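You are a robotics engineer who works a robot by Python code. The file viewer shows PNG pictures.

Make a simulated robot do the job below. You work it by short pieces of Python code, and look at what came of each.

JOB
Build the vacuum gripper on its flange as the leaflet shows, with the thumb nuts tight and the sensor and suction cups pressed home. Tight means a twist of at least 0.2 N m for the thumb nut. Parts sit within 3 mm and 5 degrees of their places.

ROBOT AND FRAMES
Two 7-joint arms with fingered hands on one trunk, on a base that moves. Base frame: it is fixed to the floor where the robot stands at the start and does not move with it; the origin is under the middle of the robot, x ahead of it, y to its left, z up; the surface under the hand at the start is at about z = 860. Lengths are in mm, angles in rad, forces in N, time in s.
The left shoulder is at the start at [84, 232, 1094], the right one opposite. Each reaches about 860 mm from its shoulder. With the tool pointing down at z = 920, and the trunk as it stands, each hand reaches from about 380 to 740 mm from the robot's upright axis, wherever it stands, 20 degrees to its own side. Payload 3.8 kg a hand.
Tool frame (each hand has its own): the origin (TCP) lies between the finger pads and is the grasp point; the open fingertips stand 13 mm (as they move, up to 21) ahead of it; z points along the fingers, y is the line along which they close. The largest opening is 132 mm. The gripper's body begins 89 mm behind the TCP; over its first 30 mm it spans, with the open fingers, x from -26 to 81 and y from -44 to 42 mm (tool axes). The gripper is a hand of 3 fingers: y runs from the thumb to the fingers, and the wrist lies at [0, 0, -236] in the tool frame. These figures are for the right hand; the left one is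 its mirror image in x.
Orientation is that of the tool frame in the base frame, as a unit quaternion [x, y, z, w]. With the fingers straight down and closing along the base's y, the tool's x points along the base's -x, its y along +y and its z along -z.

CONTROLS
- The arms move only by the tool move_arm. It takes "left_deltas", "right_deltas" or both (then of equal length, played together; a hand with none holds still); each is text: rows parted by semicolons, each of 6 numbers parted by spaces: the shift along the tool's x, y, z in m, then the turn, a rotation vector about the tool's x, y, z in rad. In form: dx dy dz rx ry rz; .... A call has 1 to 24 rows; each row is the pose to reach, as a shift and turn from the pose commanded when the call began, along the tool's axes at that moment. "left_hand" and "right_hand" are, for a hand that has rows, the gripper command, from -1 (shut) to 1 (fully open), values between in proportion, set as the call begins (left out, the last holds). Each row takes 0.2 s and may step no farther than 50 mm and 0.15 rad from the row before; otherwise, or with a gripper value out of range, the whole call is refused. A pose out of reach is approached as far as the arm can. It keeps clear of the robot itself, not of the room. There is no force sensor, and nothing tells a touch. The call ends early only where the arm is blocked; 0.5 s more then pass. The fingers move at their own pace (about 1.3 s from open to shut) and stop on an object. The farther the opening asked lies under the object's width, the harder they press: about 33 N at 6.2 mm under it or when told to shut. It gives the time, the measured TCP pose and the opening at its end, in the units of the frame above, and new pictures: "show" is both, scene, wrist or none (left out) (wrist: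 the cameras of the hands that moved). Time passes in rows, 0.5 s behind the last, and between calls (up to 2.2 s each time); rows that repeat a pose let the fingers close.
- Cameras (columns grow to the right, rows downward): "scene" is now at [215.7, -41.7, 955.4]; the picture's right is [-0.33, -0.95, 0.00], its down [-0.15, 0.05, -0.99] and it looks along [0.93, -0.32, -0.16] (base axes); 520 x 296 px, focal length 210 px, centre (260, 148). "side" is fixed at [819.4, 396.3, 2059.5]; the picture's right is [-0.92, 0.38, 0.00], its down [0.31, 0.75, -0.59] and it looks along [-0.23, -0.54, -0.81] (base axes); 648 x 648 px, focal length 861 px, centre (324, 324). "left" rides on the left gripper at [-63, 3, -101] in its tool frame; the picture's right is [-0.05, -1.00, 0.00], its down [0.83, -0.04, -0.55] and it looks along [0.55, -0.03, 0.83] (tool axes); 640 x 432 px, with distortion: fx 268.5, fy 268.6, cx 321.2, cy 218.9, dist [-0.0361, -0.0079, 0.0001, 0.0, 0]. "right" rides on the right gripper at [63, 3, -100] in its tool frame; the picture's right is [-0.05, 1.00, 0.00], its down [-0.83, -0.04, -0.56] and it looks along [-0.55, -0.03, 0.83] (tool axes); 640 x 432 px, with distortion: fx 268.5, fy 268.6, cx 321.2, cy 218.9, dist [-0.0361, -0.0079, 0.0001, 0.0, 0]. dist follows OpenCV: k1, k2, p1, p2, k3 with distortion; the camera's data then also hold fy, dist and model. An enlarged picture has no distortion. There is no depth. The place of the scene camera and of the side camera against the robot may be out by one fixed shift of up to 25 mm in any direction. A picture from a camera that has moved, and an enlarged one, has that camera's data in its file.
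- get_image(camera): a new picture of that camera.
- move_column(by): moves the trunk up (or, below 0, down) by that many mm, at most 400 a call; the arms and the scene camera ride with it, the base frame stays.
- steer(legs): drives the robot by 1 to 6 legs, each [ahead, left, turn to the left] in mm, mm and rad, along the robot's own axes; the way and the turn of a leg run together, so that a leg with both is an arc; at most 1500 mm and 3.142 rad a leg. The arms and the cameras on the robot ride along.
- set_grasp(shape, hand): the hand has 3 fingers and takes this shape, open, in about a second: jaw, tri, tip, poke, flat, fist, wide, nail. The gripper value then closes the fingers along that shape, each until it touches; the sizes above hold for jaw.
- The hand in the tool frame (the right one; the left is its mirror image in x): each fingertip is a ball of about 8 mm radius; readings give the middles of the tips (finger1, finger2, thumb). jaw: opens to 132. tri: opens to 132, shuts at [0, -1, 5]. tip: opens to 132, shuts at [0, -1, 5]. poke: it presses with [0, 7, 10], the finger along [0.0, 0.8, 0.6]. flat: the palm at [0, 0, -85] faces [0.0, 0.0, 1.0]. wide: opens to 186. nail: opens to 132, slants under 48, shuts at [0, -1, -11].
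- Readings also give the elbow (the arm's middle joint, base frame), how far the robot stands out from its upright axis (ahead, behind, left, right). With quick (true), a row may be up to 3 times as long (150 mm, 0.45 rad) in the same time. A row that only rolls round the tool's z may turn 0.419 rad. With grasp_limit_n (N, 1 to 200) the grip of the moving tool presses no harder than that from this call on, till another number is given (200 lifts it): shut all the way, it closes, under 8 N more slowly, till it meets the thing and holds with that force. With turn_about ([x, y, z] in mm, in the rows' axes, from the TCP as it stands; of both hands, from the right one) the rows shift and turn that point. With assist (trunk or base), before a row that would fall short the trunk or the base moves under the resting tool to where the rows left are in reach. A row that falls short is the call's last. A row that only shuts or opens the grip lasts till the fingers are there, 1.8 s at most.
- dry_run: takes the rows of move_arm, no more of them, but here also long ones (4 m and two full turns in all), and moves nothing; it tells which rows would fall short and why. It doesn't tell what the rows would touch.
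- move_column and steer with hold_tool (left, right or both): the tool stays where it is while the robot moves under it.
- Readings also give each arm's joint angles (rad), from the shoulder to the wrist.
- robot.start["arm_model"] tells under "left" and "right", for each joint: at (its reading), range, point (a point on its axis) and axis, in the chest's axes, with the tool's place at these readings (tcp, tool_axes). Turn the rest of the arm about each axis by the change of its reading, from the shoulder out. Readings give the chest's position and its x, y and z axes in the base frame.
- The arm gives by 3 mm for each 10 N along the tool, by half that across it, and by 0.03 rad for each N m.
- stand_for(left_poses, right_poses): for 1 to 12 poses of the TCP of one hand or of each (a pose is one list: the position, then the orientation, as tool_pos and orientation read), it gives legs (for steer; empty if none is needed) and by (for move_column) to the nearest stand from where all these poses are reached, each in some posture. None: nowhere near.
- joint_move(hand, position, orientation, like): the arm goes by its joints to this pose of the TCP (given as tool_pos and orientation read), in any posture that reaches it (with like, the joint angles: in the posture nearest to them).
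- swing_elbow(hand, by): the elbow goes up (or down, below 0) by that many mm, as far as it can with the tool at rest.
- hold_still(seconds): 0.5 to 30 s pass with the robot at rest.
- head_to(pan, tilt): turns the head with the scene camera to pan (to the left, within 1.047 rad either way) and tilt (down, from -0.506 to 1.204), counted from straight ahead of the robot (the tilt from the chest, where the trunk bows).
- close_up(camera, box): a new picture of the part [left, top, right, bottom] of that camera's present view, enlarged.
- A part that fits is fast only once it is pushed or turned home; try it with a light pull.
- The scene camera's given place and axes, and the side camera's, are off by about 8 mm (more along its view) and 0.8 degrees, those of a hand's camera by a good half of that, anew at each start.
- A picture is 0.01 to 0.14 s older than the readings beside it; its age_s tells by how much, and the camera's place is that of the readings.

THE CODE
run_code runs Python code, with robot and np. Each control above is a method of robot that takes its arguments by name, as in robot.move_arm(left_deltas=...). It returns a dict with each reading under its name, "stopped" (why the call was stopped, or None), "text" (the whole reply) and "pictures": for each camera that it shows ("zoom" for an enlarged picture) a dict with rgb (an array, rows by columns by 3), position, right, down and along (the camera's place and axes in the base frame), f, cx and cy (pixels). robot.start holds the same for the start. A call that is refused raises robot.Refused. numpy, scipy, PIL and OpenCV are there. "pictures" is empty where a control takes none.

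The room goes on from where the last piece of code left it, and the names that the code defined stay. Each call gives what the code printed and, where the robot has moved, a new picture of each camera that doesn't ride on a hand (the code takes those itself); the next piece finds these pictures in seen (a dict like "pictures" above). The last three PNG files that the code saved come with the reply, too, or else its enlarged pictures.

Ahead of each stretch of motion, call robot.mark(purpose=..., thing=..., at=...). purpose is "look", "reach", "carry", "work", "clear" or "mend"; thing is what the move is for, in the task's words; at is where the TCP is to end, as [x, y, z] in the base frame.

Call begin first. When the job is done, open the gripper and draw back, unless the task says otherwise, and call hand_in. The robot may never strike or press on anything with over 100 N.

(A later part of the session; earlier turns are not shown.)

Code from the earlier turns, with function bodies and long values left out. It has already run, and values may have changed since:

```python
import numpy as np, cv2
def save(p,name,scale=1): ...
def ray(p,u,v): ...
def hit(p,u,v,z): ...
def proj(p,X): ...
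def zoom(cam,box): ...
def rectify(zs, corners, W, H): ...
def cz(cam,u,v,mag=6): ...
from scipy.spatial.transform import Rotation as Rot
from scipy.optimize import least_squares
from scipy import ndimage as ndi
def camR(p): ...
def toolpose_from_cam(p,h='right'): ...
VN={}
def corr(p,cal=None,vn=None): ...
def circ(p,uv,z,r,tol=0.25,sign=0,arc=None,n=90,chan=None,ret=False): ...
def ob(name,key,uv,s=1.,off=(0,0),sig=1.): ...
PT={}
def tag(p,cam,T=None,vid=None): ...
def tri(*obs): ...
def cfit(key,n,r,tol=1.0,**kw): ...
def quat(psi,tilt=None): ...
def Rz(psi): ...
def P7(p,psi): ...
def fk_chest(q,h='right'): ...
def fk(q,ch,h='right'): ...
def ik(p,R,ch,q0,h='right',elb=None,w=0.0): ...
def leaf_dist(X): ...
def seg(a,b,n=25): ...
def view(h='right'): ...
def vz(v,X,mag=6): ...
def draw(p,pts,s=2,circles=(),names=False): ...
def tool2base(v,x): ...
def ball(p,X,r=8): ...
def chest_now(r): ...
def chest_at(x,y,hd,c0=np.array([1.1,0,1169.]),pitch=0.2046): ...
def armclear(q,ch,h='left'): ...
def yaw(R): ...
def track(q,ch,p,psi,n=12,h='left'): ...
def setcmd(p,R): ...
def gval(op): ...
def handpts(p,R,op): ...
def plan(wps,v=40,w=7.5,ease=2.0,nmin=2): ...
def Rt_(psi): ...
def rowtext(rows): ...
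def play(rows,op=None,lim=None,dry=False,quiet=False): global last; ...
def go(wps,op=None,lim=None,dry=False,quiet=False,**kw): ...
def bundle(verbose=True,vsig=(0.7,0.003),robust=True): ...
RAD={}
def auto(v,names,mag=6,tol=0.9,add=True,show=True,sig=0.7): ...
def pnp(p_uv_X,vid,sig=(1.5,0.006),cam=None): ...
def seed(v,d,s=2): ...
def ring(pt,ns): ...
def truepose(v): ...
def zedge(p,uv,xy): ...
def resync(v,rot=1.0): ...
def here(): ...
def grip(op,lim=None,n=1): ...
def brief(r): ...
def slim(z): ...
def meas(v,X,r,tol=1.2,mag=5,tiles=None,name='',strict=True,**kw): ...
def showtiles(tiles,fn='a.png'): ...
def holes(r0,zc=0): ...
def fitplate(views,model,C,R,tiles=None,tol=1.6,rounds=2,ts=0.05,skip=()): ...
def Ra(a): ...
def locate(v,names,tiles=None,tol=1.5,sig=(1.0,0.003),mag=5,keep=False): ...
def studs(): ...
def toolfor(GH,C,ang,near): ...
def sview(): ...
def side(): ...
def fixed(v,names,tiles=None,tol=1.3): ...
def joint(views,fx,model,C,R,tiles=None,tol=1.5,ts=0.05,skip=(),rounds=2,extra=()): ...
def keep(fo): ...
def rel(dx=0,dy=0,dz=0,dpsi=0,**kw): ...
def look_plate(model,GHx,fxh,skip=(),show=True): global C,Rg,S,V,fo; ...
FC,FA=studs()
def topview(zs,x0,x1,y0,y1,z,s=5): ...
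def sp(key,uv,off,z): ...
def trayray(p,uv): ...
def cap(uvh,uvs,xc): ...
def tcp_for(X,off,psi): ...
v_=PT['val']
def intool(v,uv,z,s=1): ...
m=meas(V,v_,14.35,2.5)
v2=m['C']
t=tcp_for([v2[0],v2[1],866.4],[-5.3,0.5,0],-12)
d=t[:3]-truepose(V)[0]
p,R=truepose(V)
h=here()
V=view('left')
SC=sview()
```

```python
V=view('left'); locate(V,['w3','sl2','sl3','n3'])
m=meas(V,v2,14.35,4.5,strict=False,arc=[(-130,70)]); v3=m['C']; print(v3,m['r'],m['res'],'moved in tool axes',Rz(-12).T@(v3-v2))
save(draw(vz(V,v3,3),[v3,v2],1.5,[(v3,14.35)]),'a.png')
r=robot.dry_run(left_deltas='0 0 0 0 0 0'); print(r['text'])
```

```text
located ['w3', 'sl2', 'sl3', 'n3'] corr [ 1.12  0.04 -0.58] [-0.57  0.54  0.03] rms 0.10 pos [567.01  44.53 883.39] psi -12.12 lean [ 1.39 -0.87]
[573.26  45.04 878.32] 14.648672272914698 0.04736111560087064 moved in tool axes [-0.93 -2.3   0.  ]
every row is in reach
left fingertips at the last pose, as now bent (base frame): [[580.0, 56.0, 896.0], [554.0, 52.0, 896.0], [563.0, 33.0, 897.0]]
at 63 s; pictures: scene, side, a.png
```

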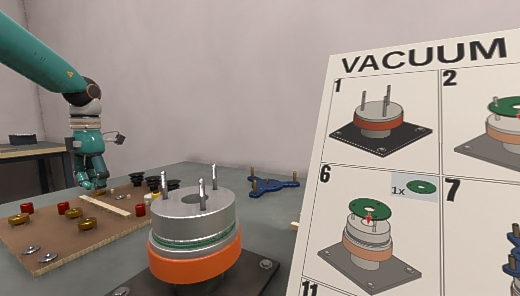

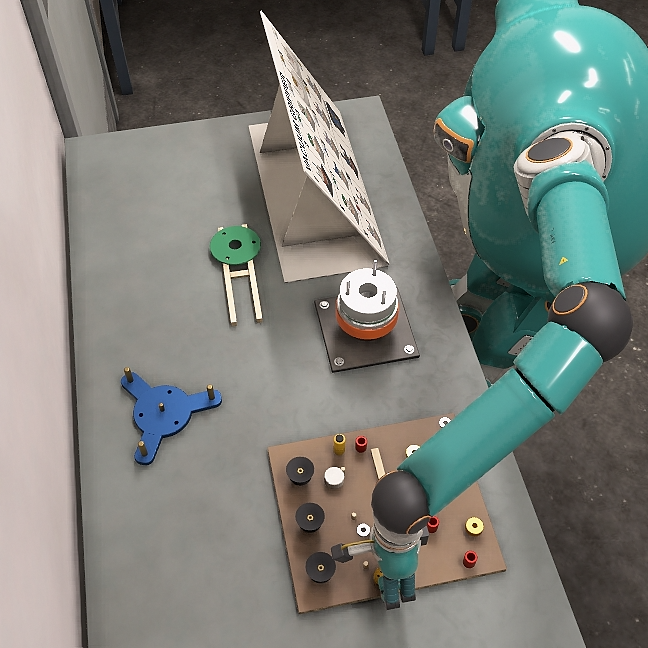

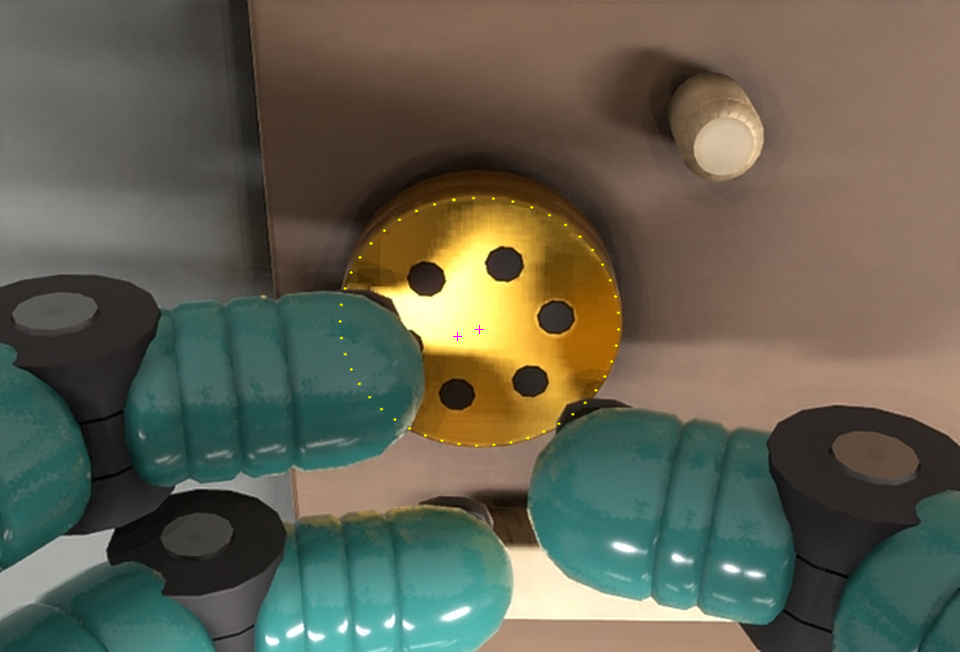

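```python
robot.mark(purpose='mend',thing='brass disc',at=[571,45,865])
t=tcp_for([v3[0],v3[1],864.6],[-2.6,0,0],-12); d=t[:3]-truepose(V)[0]; print(d)
h=here(); play([h+[d[0]/2,d[1]/2,1,0],h+[d[0],d[1],1,0]],op=33,lim=200)
go(h+[d[0],d[1]+1.0,d[2]-0.4,0],v=6)
V=view('left'); locate(V,['w3','sl2','sl3','n3']); p,R=truepose(V); print('disc in tool',R.T@(v3-p))
save(vz(V,v3,2.5),'a.png',1.4)
```

```text
[  3.71   1.05 -18.79]
t 64.2 pos [568.8, 45.0, 885.5] cmd [569.2  48.4 885. ] psi -12.1/-12.0 lean [ 2. -2.] open 31.7 tips [[-11.3, 24.3, -10.9], [12.2, 25.2, -10.8], [0.0, -26.2, -12.1]]
   q [ 1.38  1.92 -1.91  1.27 -0.98  1.04 -1.94] elbow [309.4, -21.1, 1261.3] leaf 350  
t 65.7 pos [569.0, 46.3, 866.4] cmd [569.2  49.4 864.9] psi -12.1/-12.0 lean [ 2. -2.] open 31.9 tips [[-11.6, 24.2, -11.2], [12.2, 25.2, -10.8], [0.0, -26.2, -12.1]]
   q [ 1.34  1.89 -1.93  1.25 -0.93  0.98 -1.97] elbow [318.4, -23.1, 1250.5] leaf 350  
located ['w3', 'sl2', 'sl3', 'n3'] corr [ 0.89 -0.81 -0.31] [0.9  1.42 1.2 ] rms 0.08 pos [570.19  46.2  865.34] psi -12.08 lean [ 0.53 -1.38]
disc in tool [ -3.26  -0.51 -12.98]
at 66 s; pictures: scene, side, a.png
```

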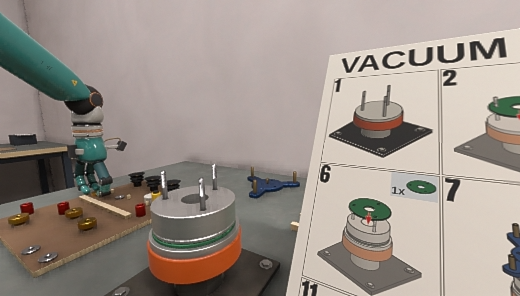

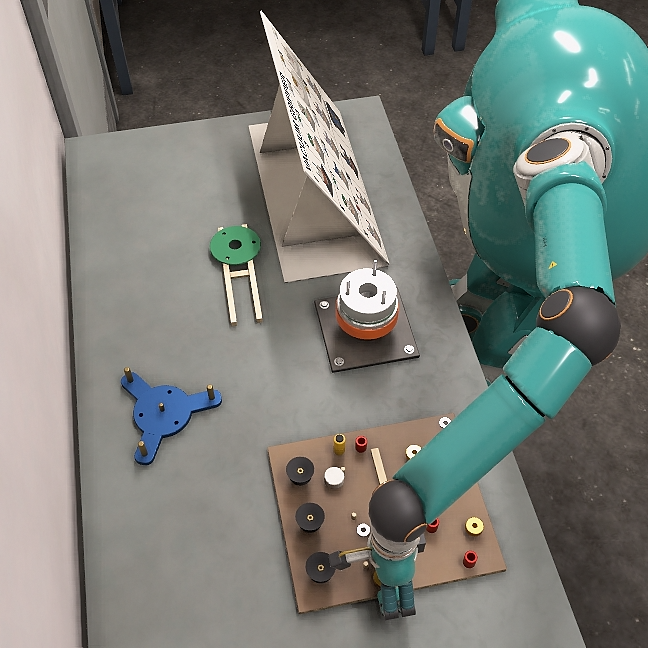

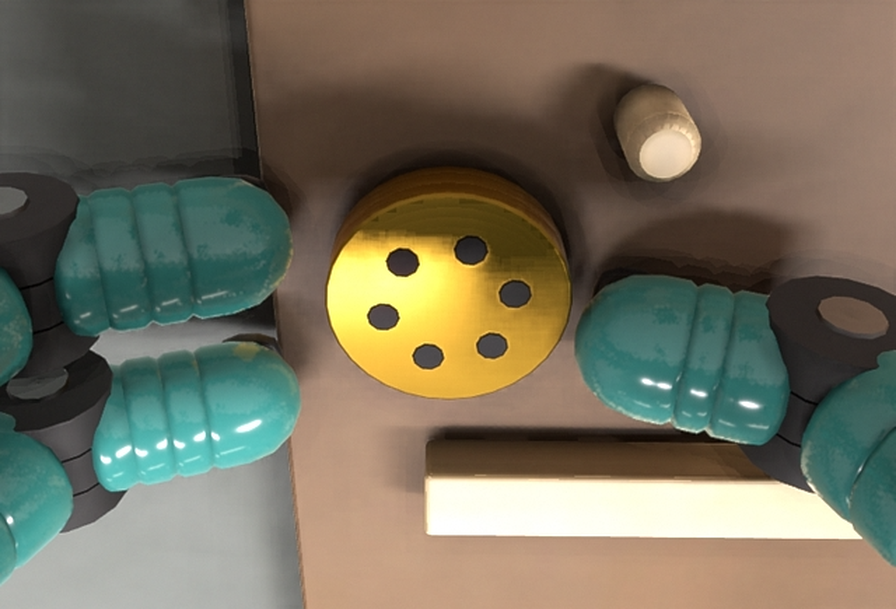

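```python
h=here()
play([h+[0.3,0,0,0],h+[0.5,0,-0.3,0],h+[0.5,0,-1.2,0],h+[0.5,0,-2.0,0],h+[0.5,0,-2.2,0],h+[0.5,0,-2.2,0]],op=0,lim=6)
V=view('left'); locate(V,['w3','sl2','sl3','n3']); p,R=truepose(V)
m=meas(V,v3,14.35,1.5,strict=False); print('disc in tool',R.T@(m['C']-p),m['r'])
save(vz(V,v3,2.5),'a.png',1.4); SC=sview(); save(vz(SC,v3+[0,0,6],6),'c.png',2)
```

```text
t 67.8 pos [567.2, 46.2, 864.4] cmd [569.7  49.4 862.7] psi -12.1/-12.0 lean [ 6. -3.] open 15.9 tips [[-12.6, 20.8, -11.9], [12.1, 5.1, -12.3], [0.9, -18.5, -12.7]]
   q [ 1.34  1.89 -1.93  1.25 -0.93  0.98 -1.97] elbow [319.8, -25.5, 1253.5] leaf 350  
located ['w3', 'sl2', 'sl3', 'n3'] corr [ 0.94 -1.02  0.25] [-0.97  0.53 -1.05] rms 0.14 pos [570.22  45.95 863.97] psi -12.04 lean [ 3.56 -1.87]
disc in tool [ -3.43   0.52 -14.34] 14.36759682290518
at 68 s; pictures: scene, side, a.png, c.png
```

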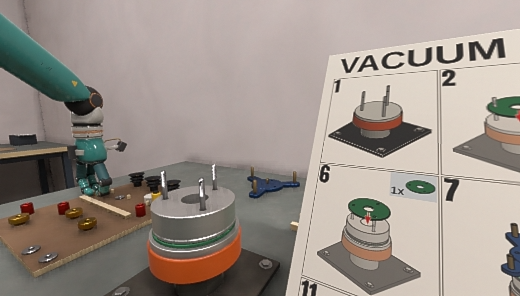

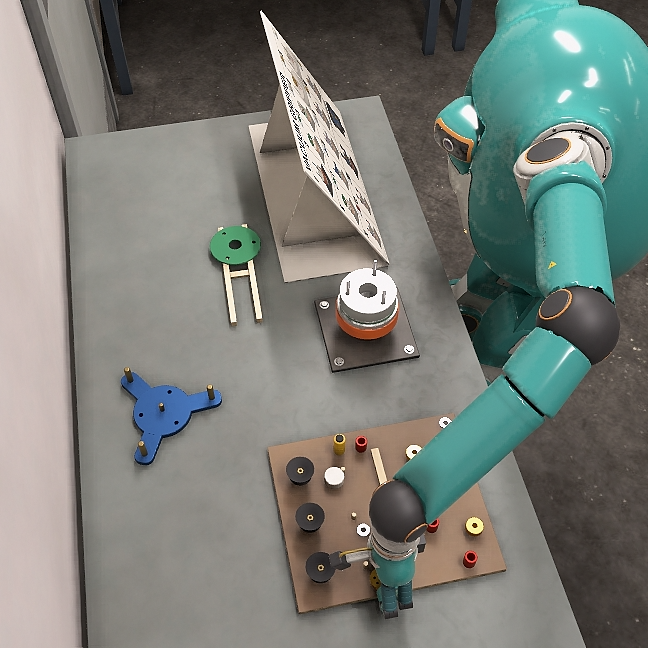

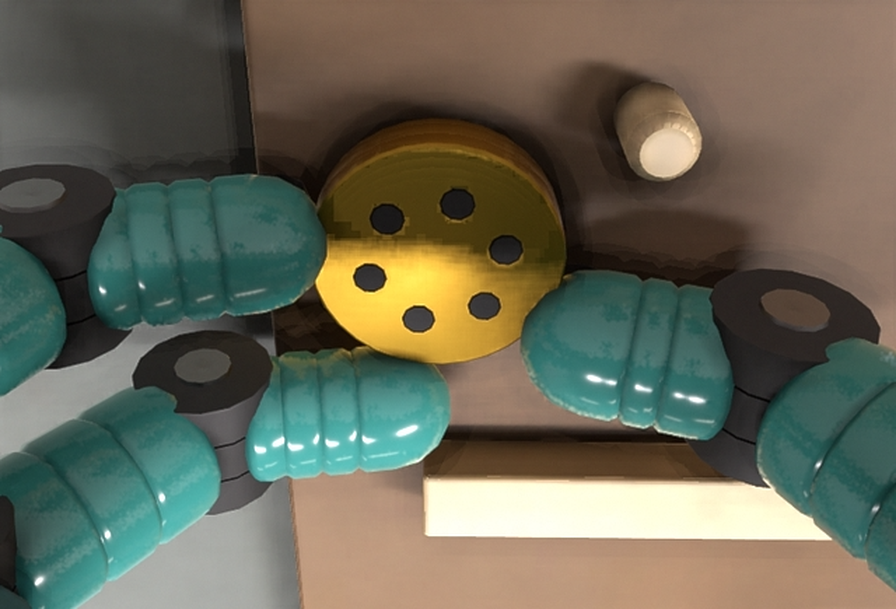

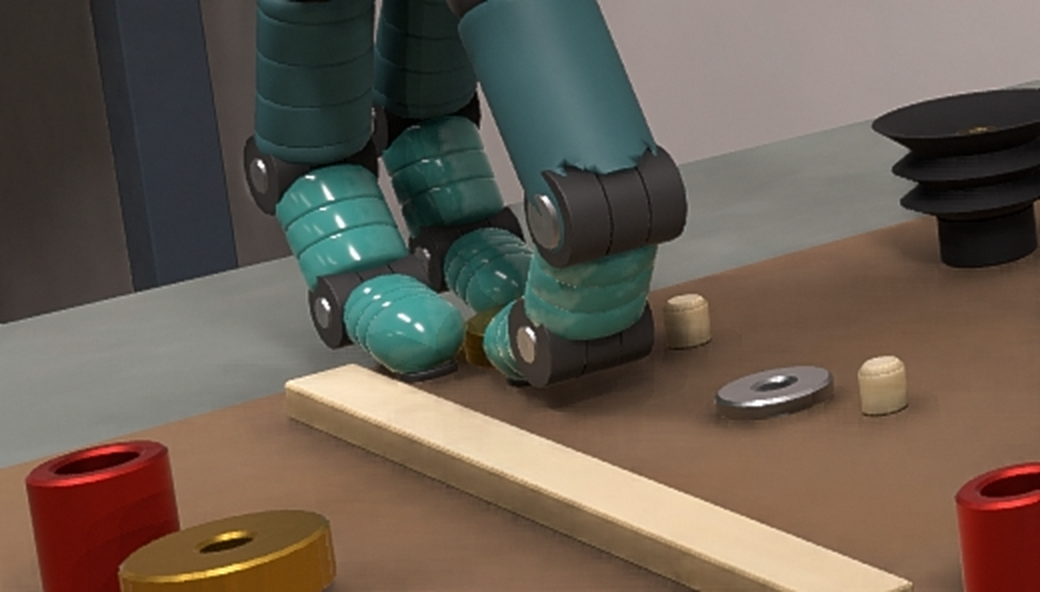

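```python
def disc_free(v,X,r,tol=1.5,arc=None,mag=4,tiles=None,**kw):
    """level circle of known radius: its centre in 3D from one picture (height from its size)"""
    z=vz(v,X,mag); uv,C,rr,res=circ(z,proj(corr(z),X),X[2],r,tol,arc=arc,**kw); o=corr(z)['position']
    return o+(C-o)*r/rr,res,z
def dots(v,X):
    """centre and tilt of the brass disc from its six dark dots"""
    z=vz(v,X,4); g_=z['rgb'].astype(int); m=((g_[...,0]-g_[...,2])<25)&(g_.max(2)<120)&((g_[...,1]-g_[...,0])<12); m=ndi.binary_opening(m,iterations=2)
    L,n=ndi.label(m); pts=[]
    for i in range(1,n+1):
        yy,xx=np.nonzero(L==i); c=hit(corr(z),xx.mean()+.5,yy.mean()+.5,X[2])
        if 300<len(xx)<2500 and np.linalg.norm(c-X)<15 and np.ptp(xx)<60 and np.ptp(yy)<60: pts.append((xx.mean()+.5,yy.mean()+.5))
    pts=np.array(pts); P=np.array([hit(corr(z),*u,X[2]) for u in pts]); c=P.mean(0); a=np.arctan2(P[:,1]-c[1],P[:,0]-c[0]); i=np.argsort(a); pts=pts[i]; a=a[i]
    def f(e):
        Rr=Rot.from_rotvec([e[3],e[4],0]).as_matrix(); t=e[5]+np.arange(6)*np.pi/3
        return np.r_[((proj(corr(z),e[:3]+(np.c_[np.cos(t),np.sin(t),0*t]*RDOT)@Rr.T)-pts)/0.3).ravel(),e[3:5]/0.2]
    assert len(pts)==6,len(pts)
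    s=least_squares(f,np.r_[c,0,0,a[0]]); return s.x[:3],s.x[3:5],np.linalg.norm(P-c,axis=1).mean(),z
RDOT=8.0
p,R=truepose(V); X=p+R@[-8.5,1,-14.3]; c,tt,rr,z=dots(V,X); print(c,tt,rr); RDOT=rr
c,tt,rr,z=dots(V,X); print('disc in tool',R.T@(c-p),tt)
robot.mark(purpose='carry',thing='brass disc',at=[419,-362,968])
h=here(); play([h+[0,0,2,0],h+[0,0,5,0],h+[0,0,9,0]])
V=view('left'); locate(V,['w3','sl2','sl3','n3']); p,R=truepose(V)
save(vz(V,v3,2.5),'a.png',1.4); SC=sview(); save(vz(SC,v3+[0,0,10],6),'c.png',2)
c,tt,rr,z=dots(V,p+R@[-8.5,1,-14.3]); print(c,'disc in tool',R.T@(c-p),tt)
```

```text
[578.88  45.28 878.41] [-0.  0.] 8.018776177914122
disc in tool [ -8.49   1.13 -14.13] [-0.    0.01]
t 68.8 pos [569.6, 46.5, 871.3] cmd [569.7  49.4 871.7] psi -12.2/-12.0 lean [ 4. -2.] open 12.7 tips [[-11.9, 20.5, -9.4], [12.1, 4.5, -11.0], [-0.2, -20.0, -12.5]]
   q [ 1.34  1.9  -1.92  1.25 -0.94  1.   -1.97] elbow [318.1, -25.3, 1252.1] leaf 350  
located ['w3', 'sl2', 'sl3', 'n3'] corr [1.03 0.19 0.75] [0.13 1.97 0.6 ] rms 0.11 pos [571.28  46.59 870.41] psi -12.13 lean [ 1.51 -1.57]
[579.94  45.79 883.19] disc in tool [ -8.66   1.03 -12.77] [-0.02  0.01]
at 69 s; pictures: scene, side, a.png, c.png
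```

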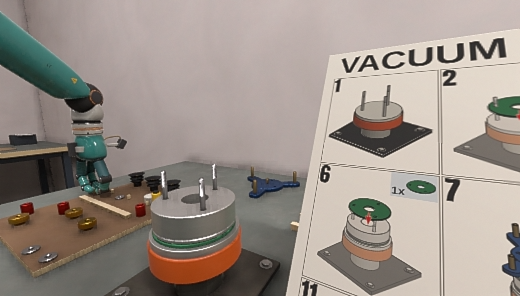

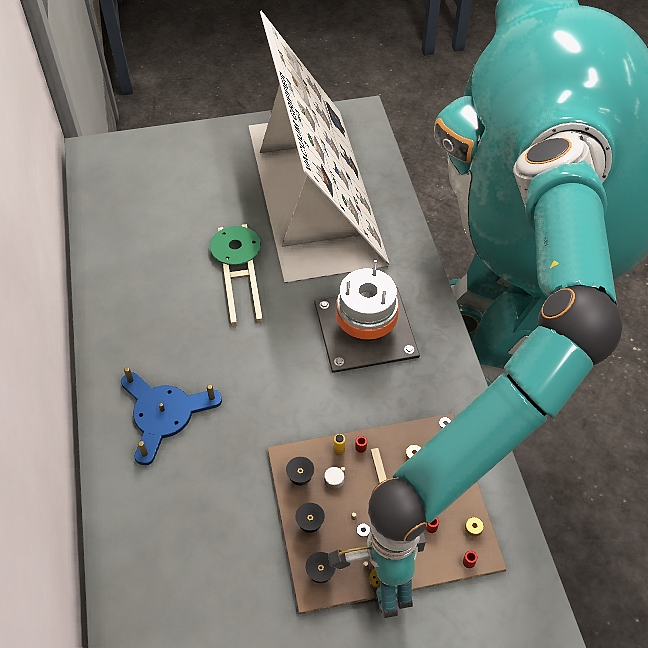

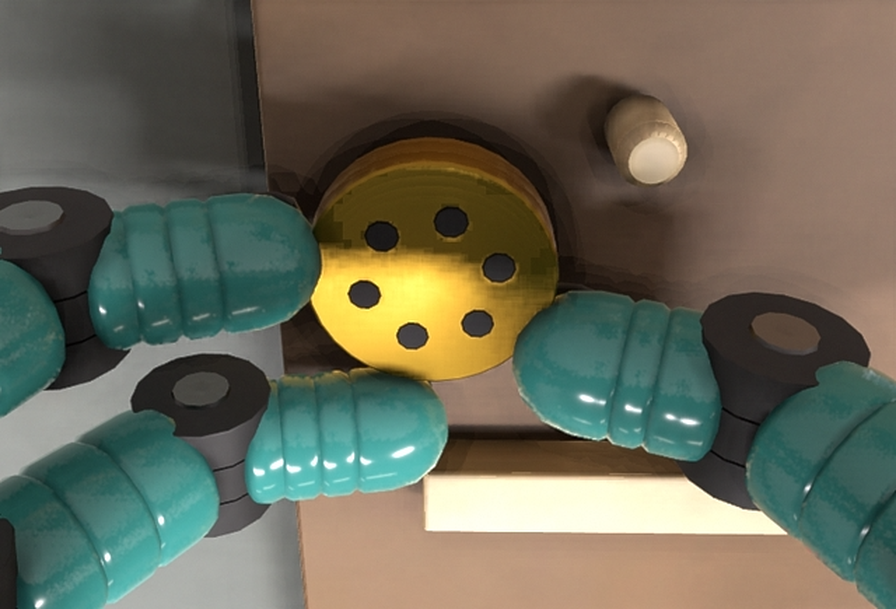

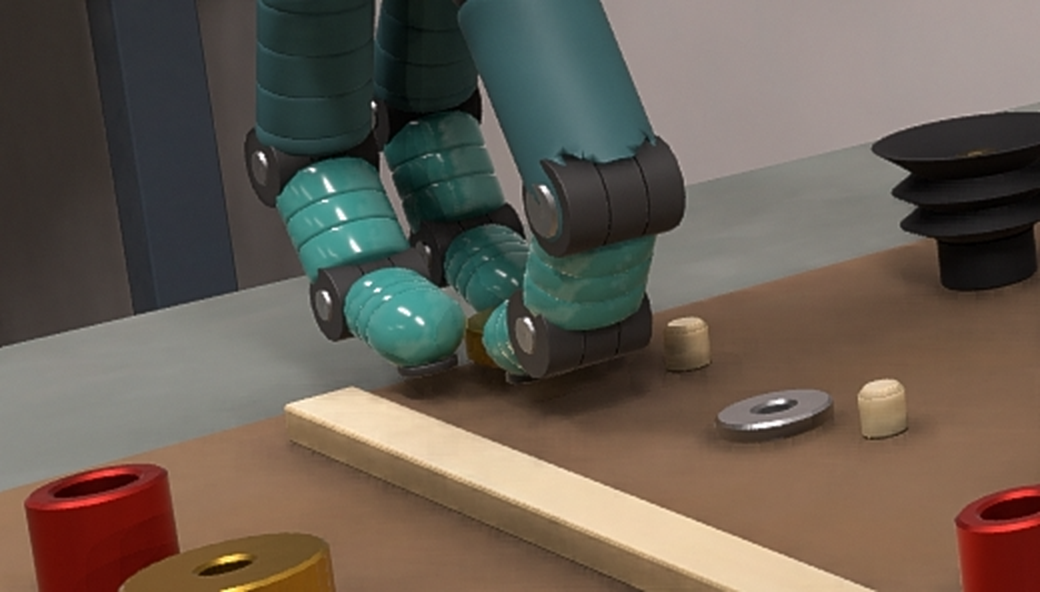

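```python
def inhand_disc(names):
    global V
    V=view('left'); locate(V,names); p,R=truepose(V); c,tt,rr,z=dots(V,p+R@DH); print('disc',c,'in tool',R.T@(c-p),'tilt',tt*1000); return c,R.T@(c-p),tt
DH=np.array([-8.66,1.03,-12.77])
c,DH,tt=inhand_disc(['w3','sl2','sl3','n3'])
rel(-3,-8,18,1,v=8)
c,DH,tt=inhand_disc(['w3','sl2','sl3','n3'])
save(vz(V,c,2.5),'a.png',1.2)
```

```text
located ['w3', 'sl2', 'sl3', 'n3'] corr [1.03 0.19 0.75] [0.18 2.02 0.57] rms 0.12 pos [571.28  46.58 870.41] psi -12.14 lean [ 1.46 -1.52]
disc [579.92  45.8  883.15] in tool [ -8.63   1.03 -12.73] tilt [-18.5   13.42]
t 70.1 pos [566.5, 40.3, 889.1] cmd [566.7  41.4 889.7] psi -11.1/-11.0 lean [-6. -3.] open 12.8 tips [[-11.9, 20.5, -9.4], [12.1, 4.5, -11.0], [-0.2, -20.0, -12.5]]
   q [ 1.37  1.94 -1.88  1.29 -1.    1.05 -1.9 ] elbow [306.8, -22.1, 1260.4] leaf 350  
located ['w3', 'sl2', 'sl3', 'n3'] corr [-0.08 -1.51 -0.03] [0.86 1.   1.66] rms 0.13 pos [567.4   40.2  888.59] psi -11.04 lean [-5.61 -5.57]
disc [576.07  39.6  901.04] in tool [ -8.57   0.99 -12.5 ] tilt [-22.05  18.2 ]
at 70 s; pictures: scene, side, a.png
```

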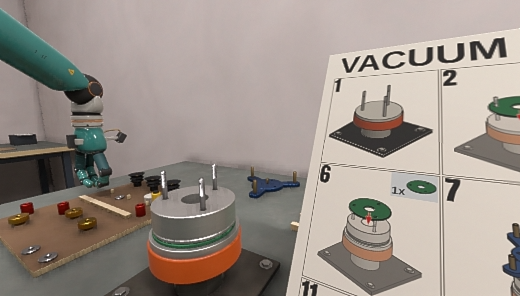

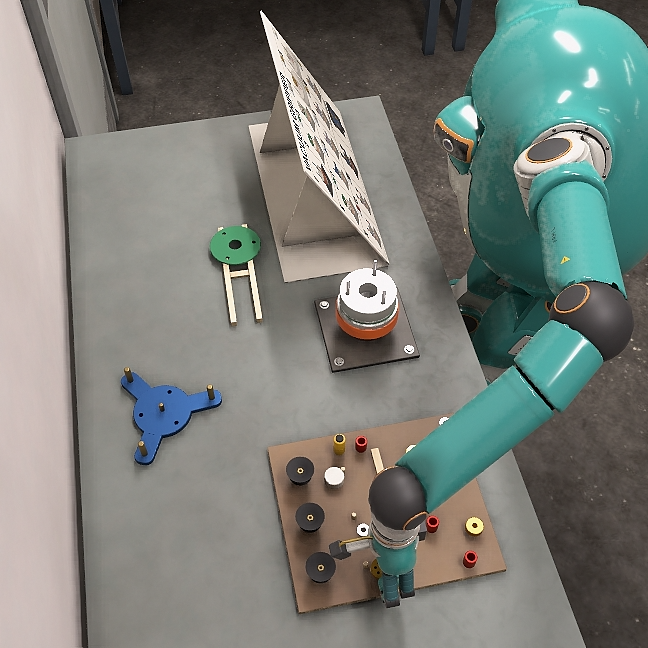

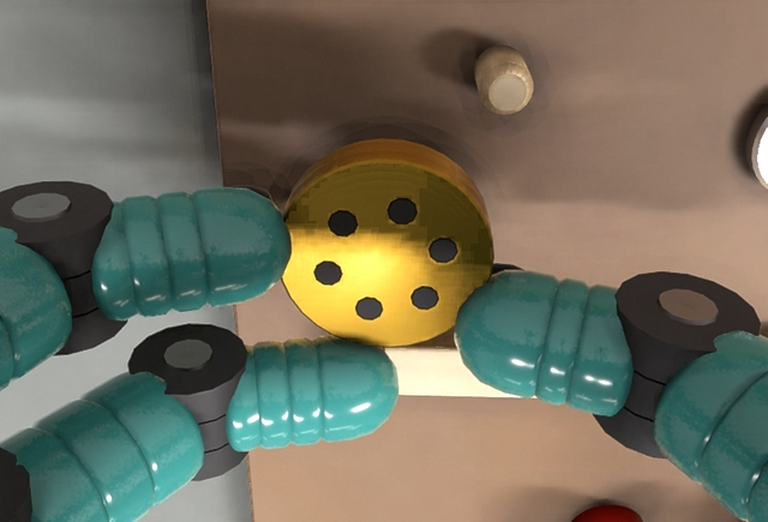

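```python
PT['bore']=np.r_[FC[:2]+[0.6,0.4],971.4]; RAD['bore']=15.37
t=tcp_for([PT['bore'][0],PT['bore'][1],1008+12.5],DH,52.2); print(t)
OFF=np.array([-1.3,1.6,-0.3,0])
wp=[(545,-10,965,0),(470,-240,1022,35),t+OFF+[3,12,10,-1],t+OFF]
go(wp,v=38)
V=view('left'); save(draw(V,['bore','At','Bt','Ct','e1','e2','e3']),'a.png')
c,DH,tt=inhand_disc(['e1','e2','e3','Bt','Ct'])
```

```text
[ 414.16 -368.77 1008.     52.2 ]
t 73.7 pos [413.5, -369.6, 1010.0] cmd [ 412.9 -367.2 1007.7] psi 52.0/52.2 lean [-1.  2.] open 13.2 tips [[-11.9, 20.3, -11.2], [11.5, 5.7, -11.9], [0.4, -20.1, -12.1]]
   q [ 1.63  1.67 -1.24  2.44 -1.29  1.46  0.89] elbow [376.0, -73.5, 1275.7] leaf 183  
located [] corr [0. 0. 0.] [0. 0. 0.] rms 0.00 pos [ 413.45 -370.76 1008.99] psi 51.92 lean [0.71 1.33]
Traceback (most recent call last):
  File "code61", line 8, in <module>
    c,DH,tt=inhand_disc(['e1','e2','e3','Bt','Ct'])
            ~~~~~~~~~~~^^^^^^^^^^^^^^^^^^^^^^^^^^^^
  File "code60", line 4, in inhand_disc
    V=view('left'); locate(V,names); p,R=truepose(V); c,tt,rr,z=dots(V,p+R@DH); print('disc',c,'in tool',R.T@(c-p),'tilt',tt*1000); return c,R.T@(c-p),tt
                                                                ~~~~^^^^^^^^^^
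  File "code59", line 17, in dots
    assert len(pts)==6,len(pts)
           ^^^^^^^^^^^
AssertionError: 5
at 74 s; pictures: scene, side, a.png
```

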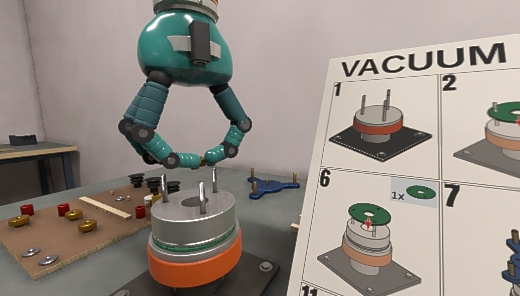

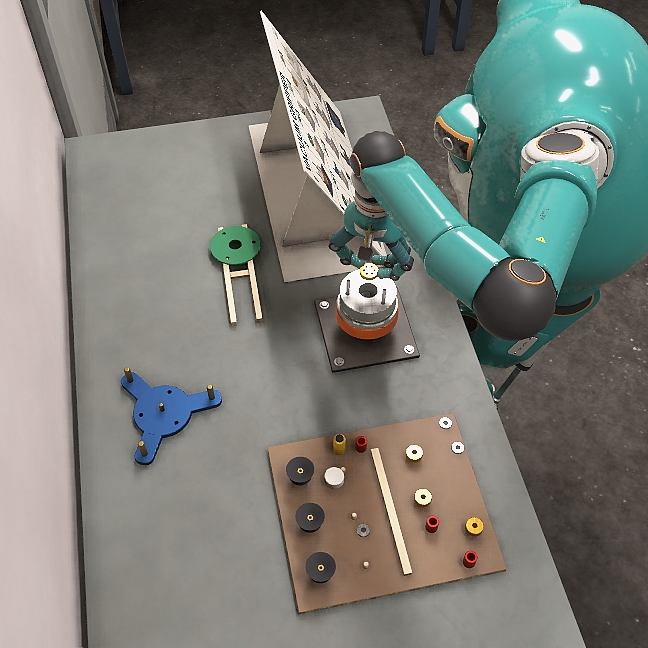

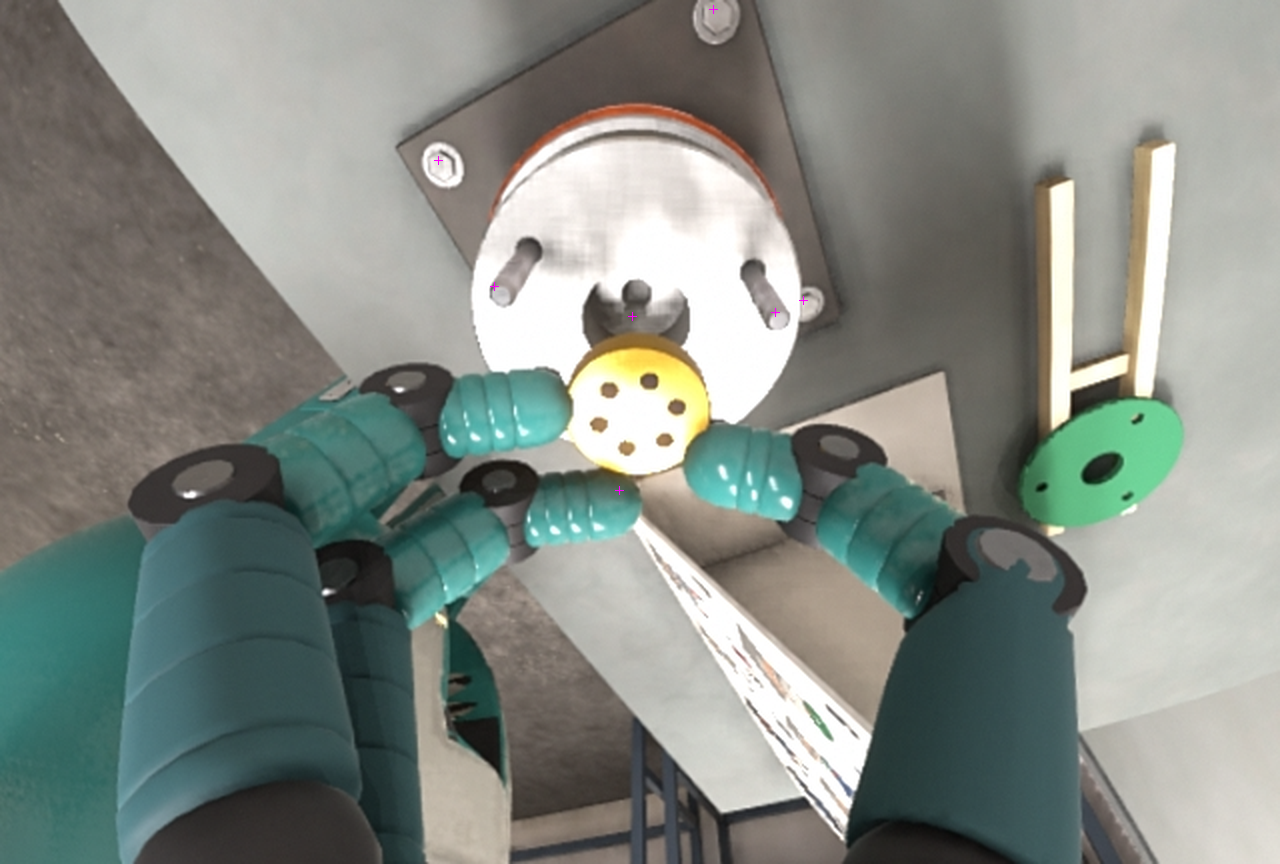

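```python
def coarse(z,X,r,rng=3.5,arc=None):
    """centre of a level circle of radius r near X, by a search over shifts"""
    q=corr(z); s=min(0.15,r/15); n=int((r+rng+1)/s); g_=np.arange(-n,n+1)*s; GX,GY=np.meshgrid(g_,g_,indexing='ij')
    uv=(proj(q,np.c_[X[0]+GX.ravel(),X[1]+GY.ravel(),np.full(GX.size,X[2])]).reshape(GX.shape+(2,))-0.5).astype(np.float32)
    im=cv2.remap(z['rgb'].astype(np.float32),uv[...,0],uv[...,1],cv2.INTER_LINEAR,borderMode=cv2.BORDER_REPLICATE); im=ndi.gaussian_filter(im,(1.0,1.0,0))
    gx=np.gradient(im,axis=0); gy=np.gradient(im,axis=1); m=int(rng/s); sc=np.zeros((2*m+1,2*m+1))
    A=np.linspace(0,2*np.pi,72,endpoint=False) if arc is None else np.radians(np.concatenate([np.linspace(a0,a1,72//len(arc)) for a0,a1 in arc]))
    for a in A:
        i=n+int(round(r*np.cos(a)/s)); j=n+int(round(r*np.sin(a)/s)); sl=(slice(i-m,i+m+1),slice(j-m,j+m+1))
        rad=np.linalg.norm(gx[sl]*np.cos(a)+gy[sl]*np.sin(a),axis=2); tan=np.linalg.norm(-gx[sl]*np.sin(a)+gy[sl]*np.cos(a),axis=2)
        sc+=np.sqrt(np.clip(rad-tan,0,25))
    i,j=np.unravel_index(ndi.gaussian_filter(sc,0.7).argmax(),sc.shape); return np.array([X[0]+(i-m)*s,X[1]+(j-m)*s,X[2]])
def meas(v,X,r,tol=1.2,mag=5,tiles=None,name='',strict=True,arc=None,rng=None,z=None,**kw):
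    u,w=proj(corr(v),X); Hh,W=v['rgb'].shape[:2]
    if not(4<u<W-4 and 4<w<Hh-4): return None
    if z is None: z=vz(v,X,mag)
    if rng is None and tol>1.0: rng=3.5
    if rng: X=coarse(z,X,r,rng,arc); tol=0.45
    uv,C,rr,res=circ(z,proj(corr(z),X),X[2],r,min(tol,r*0.5),arc=arc,**kw)
    ok=abs(rr-r)<0.15+0.04*r and res<0.08
    if tiles is not None:
        im=draw(z,[C],1,[(C,rr)]); hw=int(max(30,1.35*np.linalg.norm(proj(corr(z),C+[rr,0,0])-uv),1.35*np.linalg.norm(proj(corr(z),C+[0,rr,0])-uv)))
        t=cv2.resize(cv2.getRectSubPix(im,(2*hw,2*hw),(float(uv[0]),float(uv[1]))),(240,240),interpolation=cv2.INTER_CUBIC); cv2.putText(t,'%s %.2f%s'%(name,rr,'' if ok else ' BAD'),(3,15),0,0.55,(255,0,0),2); tiles.append(t)
    return dict(p=slim(z),uv=uv,C=C,r=rr,res=res,ok=ok) if ok or not strict else None
def locate(v,names,tiles=None,sig=(1.2,0.003),keep=False,quiet=False):
    for it in range(2):
        ms=[(n,meas(v,PT[n],RAD[n],0.5,5 if RAD[n]<17 else 3,tiles if it else None,n,rng=3.5 if it==0 else 0.8)) for n in names]; ms=[(n,m) for n,m in ms if m]
        for k in range(3):
            s=pnp([(m['p'],m['uv'],PT[n],1.2 if n[0]=='e' else 0.7) for n,m in ms],v['vid'],sig)
            e=np.linalg.norm(s.fun[:-6].reshape(-1,2),axis=1)
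            if len(e)>2 and e.max()>3: ms.pop(int(e.argmax()))
            else: break
    if keep:
        for n,m in ms: ob(n,m['p'],m['uv'],sig=1.2 if n[0]=='e' else 0.7)
    p,R=truepose(v)
    if not quiet: print('located',[n for n,m in ms],'corr',VN[v['vid']][:3],VN[v['vid']][3:]*1000,'rms %.2f'%(np.sqrt(np.mean(s.fun[:-6]**2)) if ms else 0),'pos',p,'psi %.2f'%yaw(R),'lean',R[:2,2]*1000,'cmd',here())
    return ms
def dots(v,X,others=()):
    z=vz(v,X,4); X=coarse(z,X,14.35,3); q=corr(z)
    a=np.radians(np.arange(0,60,2.)); best=[]
    for a0 in a:
        t=a0+np.arange(6)*np.pi/3; w=proj(q,X+np.c_[np.cos(t),np.sin(t),0*t]*8.0)
        best.append(ndi.map_coordinates(ndi.gaussian_filter(z['rgb'][...,0].astype(float),6),[w[:,1],w[:,0]],order=1).sum())
    a0=a[np.argmin(best)]; t=a0+np.arange(6)*np.pi/3; ms=[]
    for zz in [z]+[vz(o,X,6) for o in others]:
        for k in range(6):
            m=meas(v,X+[8*np.cos(t[k]),8*np.sin(t[k]),0],1.95,z=zz,rng=1.5,strict=False)
            if abs(m['r']-1.95)<0.25 and m['res']<0.1: ms.append((k,m))
    def f(e):
        Rr=Rot.from_rotvec([e[3],e[4],0]).as_matrix()
        return np.concatenate([(proj(corr(m['p']),e[:3]+Rr@[8.02*np.cos(e[5]+k*np.pi/3),8.02*np.sin(e[5]+k*np.pi/3),0])-m['uv'])/0.3 for k,m in ms]+[e[3:5]/0.2])
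    s=least_squares(f,np.r_[X,0,0,a0]); return s.x[:3],s.x[3:5],len(ms),z
tl=[]; locate(V,['e1','e2','e3','Bt','Ct','g2','g2a','g2c'],tl,keep=True); p,R=truepose(V); S=side()
mb=meas(V,PT['bore'],15.37,mag=4,tiles=tl,rng=2,strict=False,arc=[(52-110,52+110)]); print('bore',mb['C'],mb['r'],mb['res'])
mb2=meas(S,PT['bore'],15.37,mag=6,tiles=tl,rng=2,strict=False); print('bore',mb2['C'],mb2['r'],mb2['res'])
c,tt,n,z=dots(V,p+R@DH); print(c,R.T@(c-p),tt*1000,n)
c,tt,n,z=dots(V,p+R@DH,[S]); print(c,R.T@(c-p),tt*1000,n); showtiles(tl)
```

```text
located ['e2', 'e3', 'Bt', 'Ct', 'g2', 'g2a', 'g2c'] corr [0.5  2.28 0.  ] [-0.61  2.66  1.07] rms 0.54 pos [ 413.95 -368.48 1008.99] psi 51.99 lean [-1.94  0.71] cmd [ 412.86 -367.17 1007.7    52.2 ]
bore [ 418.91 -361.14  971.4 ] 15.320634686749507 0.03732274047492634
bore [ 418.75 -361.17  971.4 ] 15.332473038385746 0.05004061871089682
[ 419.14 -361.42 1021.48] [ -8.75   0.29 -12.49] [ 0.91 21.48] 6
[ 419.4  -361.03 1022.32] [ -9.22   0.32 -13.33] [10.35 13.  ] 12
at 74 s; pictures: a.png
```

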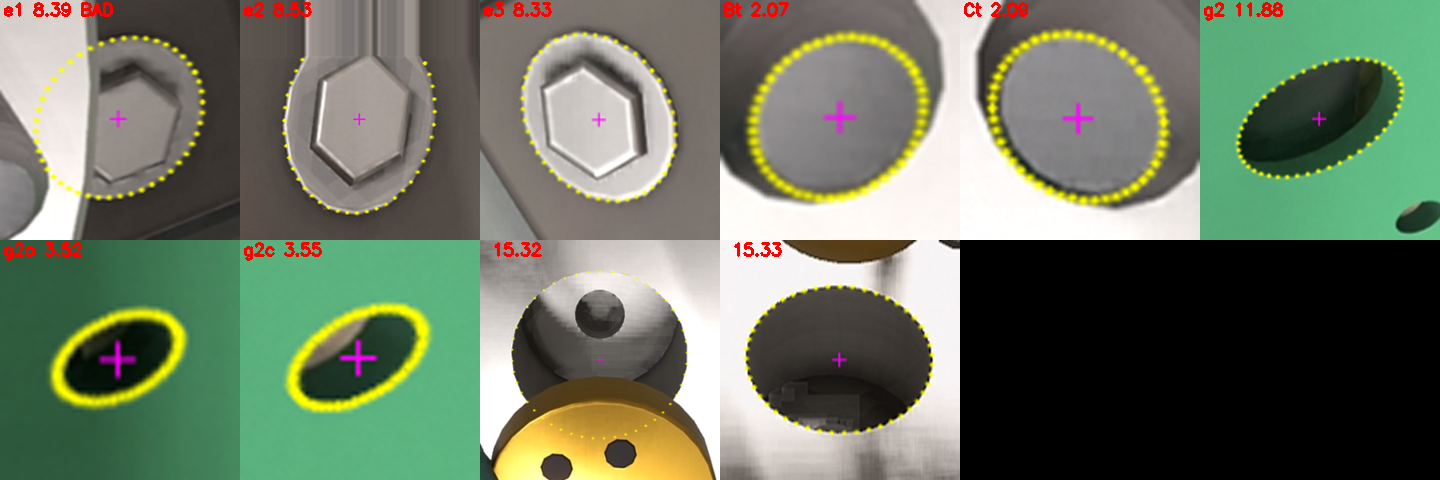

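```python
PT['bore']=np.array([418.82,-361.15,971.4]); PT['body']=PT['bore'].copy(); RAD['body']=45.15
rel(-0.4,0.1,-38.5,0,v=9)
def look_disc(show=True):
    global V,S,DH,c
    V=view('left'); S=side(); tl=[]; locate(V,['e3','Bt','Ct','g2','g2a','g2c'],tl); p,R=truepose(V)
    mb=meas(V,PT['body'],45.15,mag=2,tiles=tl,rng=1.5,strict=False,arc=[(52-75,52+75)]); print('body rim',mb['C']-PT['bore'],mb['r'],mb['res'])
    c,tt,n,z=dots(V,p+R@DH); print('hand only',c-PT['bore'],R.T@(c-p),tt*1000,n)
    c,tt,n,z=dots(V,p+R@DH,[S]); DH=R.T@(c-p); print('both',c-PT['bore'],DH,tt*1000,n)
    save(draw(vz(V,c,3),[c],1.6,[(PT['bore'],15.37),(c-[0,0,7.6],14.7,(0,255,255))]),'a.png')
    save(draw(vz(S,c,6),[c],1.6,[(PT['bore'],15.37)]),'b.png')
    SC=sview(); save(vz(SC,PT['bore']+[0,0,8],4),'c.png',2)
look_disc()
```

```text
t 75.6 pos [412.7, -368.4, 970.9] cmd [ 412.5 -367.1  969.2] psi 52.0/52.2 lean [-1.  2.] open 13.2 tips [[-11.9, 20.3, -11.2], [11.5, 5.7, -11.9], [0.4, -20.1, -12.1]]
   q [ 1.54  1.64 -1.28  2.46 -1.42  1.39  0.91] elbow [384.1, -75.4, 1257.4] leaf 162  
located ['e3', 'Bt', 'Ct', 'g2', 'g2a', 'g2c'] corr [ 0.65 -0.32 -1.62] [-1.98  1.88 -0.42] rms 0.30 pos [ 413.98 -367.71  970.04] psi 51.94 lean [-1.6   0.29] cmd [ 412.46 -367.07  969.2    52.2 ]
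body rim [0.04 0.02 0.  ] 45.00325521942688 0.04845444737583193
hand only [ 0.36  0.51 11.11] [ -8.75   0.29 -12.48] [-0.18 21.19] 6
both [ 0.41  0.6  11.32] [ -8.86   0.3  -12.69] [ 3.19 20.  ] 12
at 76 s; pictures: scene, side, a.png, b.png, c.png
```

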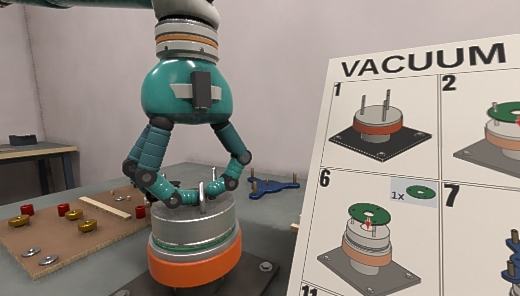

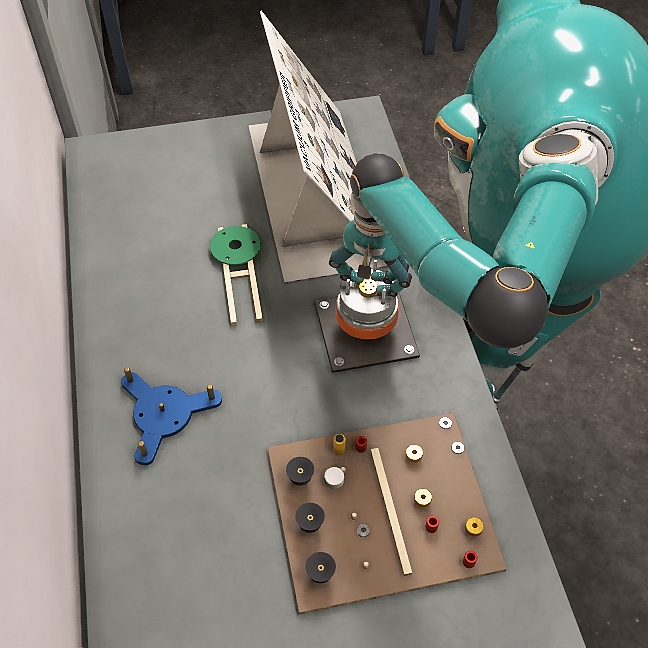

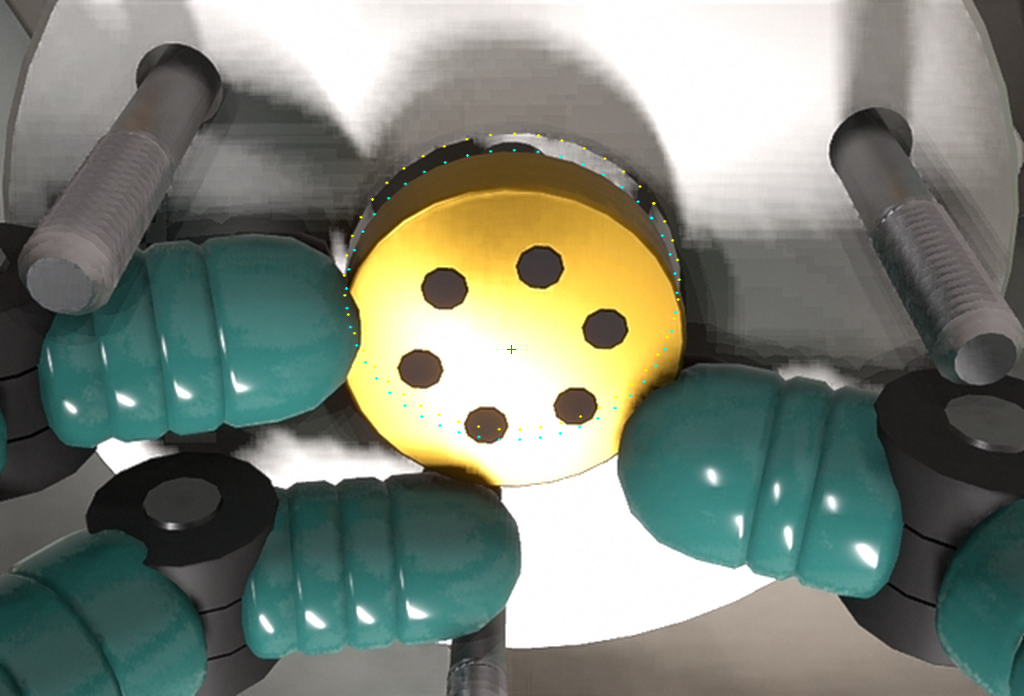

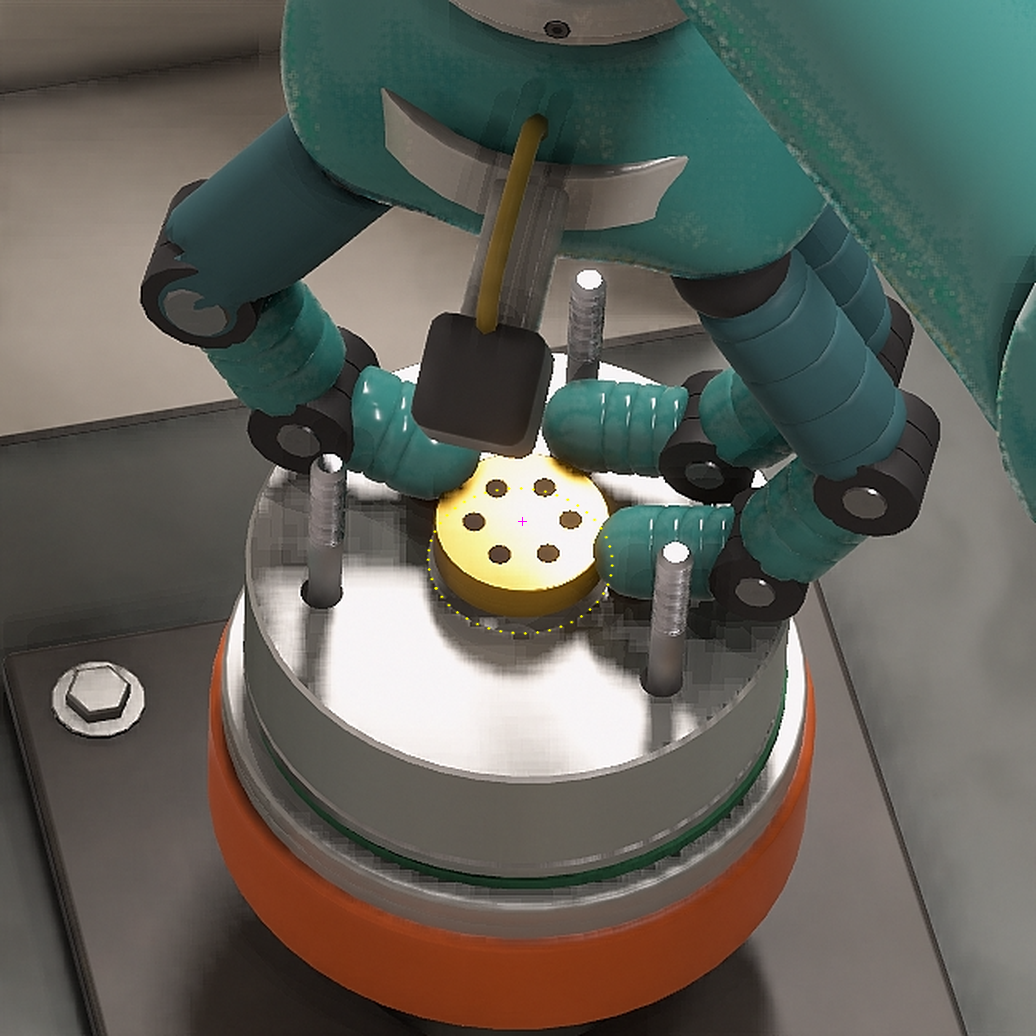

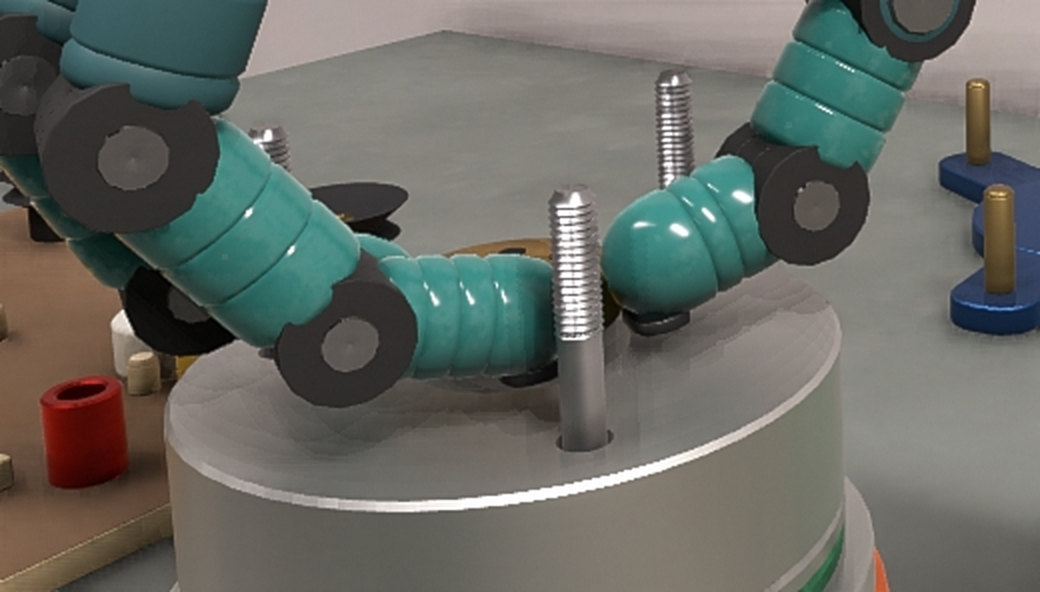

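```python
h=here(); play([h+[-0.3,-0.55,-1,0],h+[-0.3,-0.55,-3,0],h+[-0.3,-0.55,-4.8,0]])
look_disc()
```

```text
t 76.5 pos [411.6, -369.1, 966.8] cmd [ 412.2 -367.6  964.4] psi 52.0/52.2 lean [0. 0.] open 13.8 tips [[-11.9, 20.3, -11.2], [11.5, 5.7, -11.9], [0.1, -19.5, -12.3]]
   q [ 1.52  1.64 -1.29  2.46 -1.44  1.38  0.92] elbow [383.6, -76.4, 1254.6] leaf 161  
located ['e3', 'Bt', 'Ct', 'g2', 'g2a', 'g2c'] corr [-0.21  0.16  0.23] [ 1.    0.15 -0.22] rms 0.28 pos [ 413.66 -368.13  965.98] psi 51.95 lean [ 0.37 -0.61] cmd [ 412.16 -367.62  964.4    52.2 ]
body rim [0.76 0.4  0.  ] 45.01579309576119 0.054027453535201886
hand only [-0.17  0.22  7.37] [ -8.75   0.5  -12.79] [-8.56 13.89] 6
both [-0.11  0.32  7.57] [ -8.85   0.51 -13.  ] [-6.7  10.89] 12
at 76 s; pictures: scene, side, a.png, b.png, c.png
```

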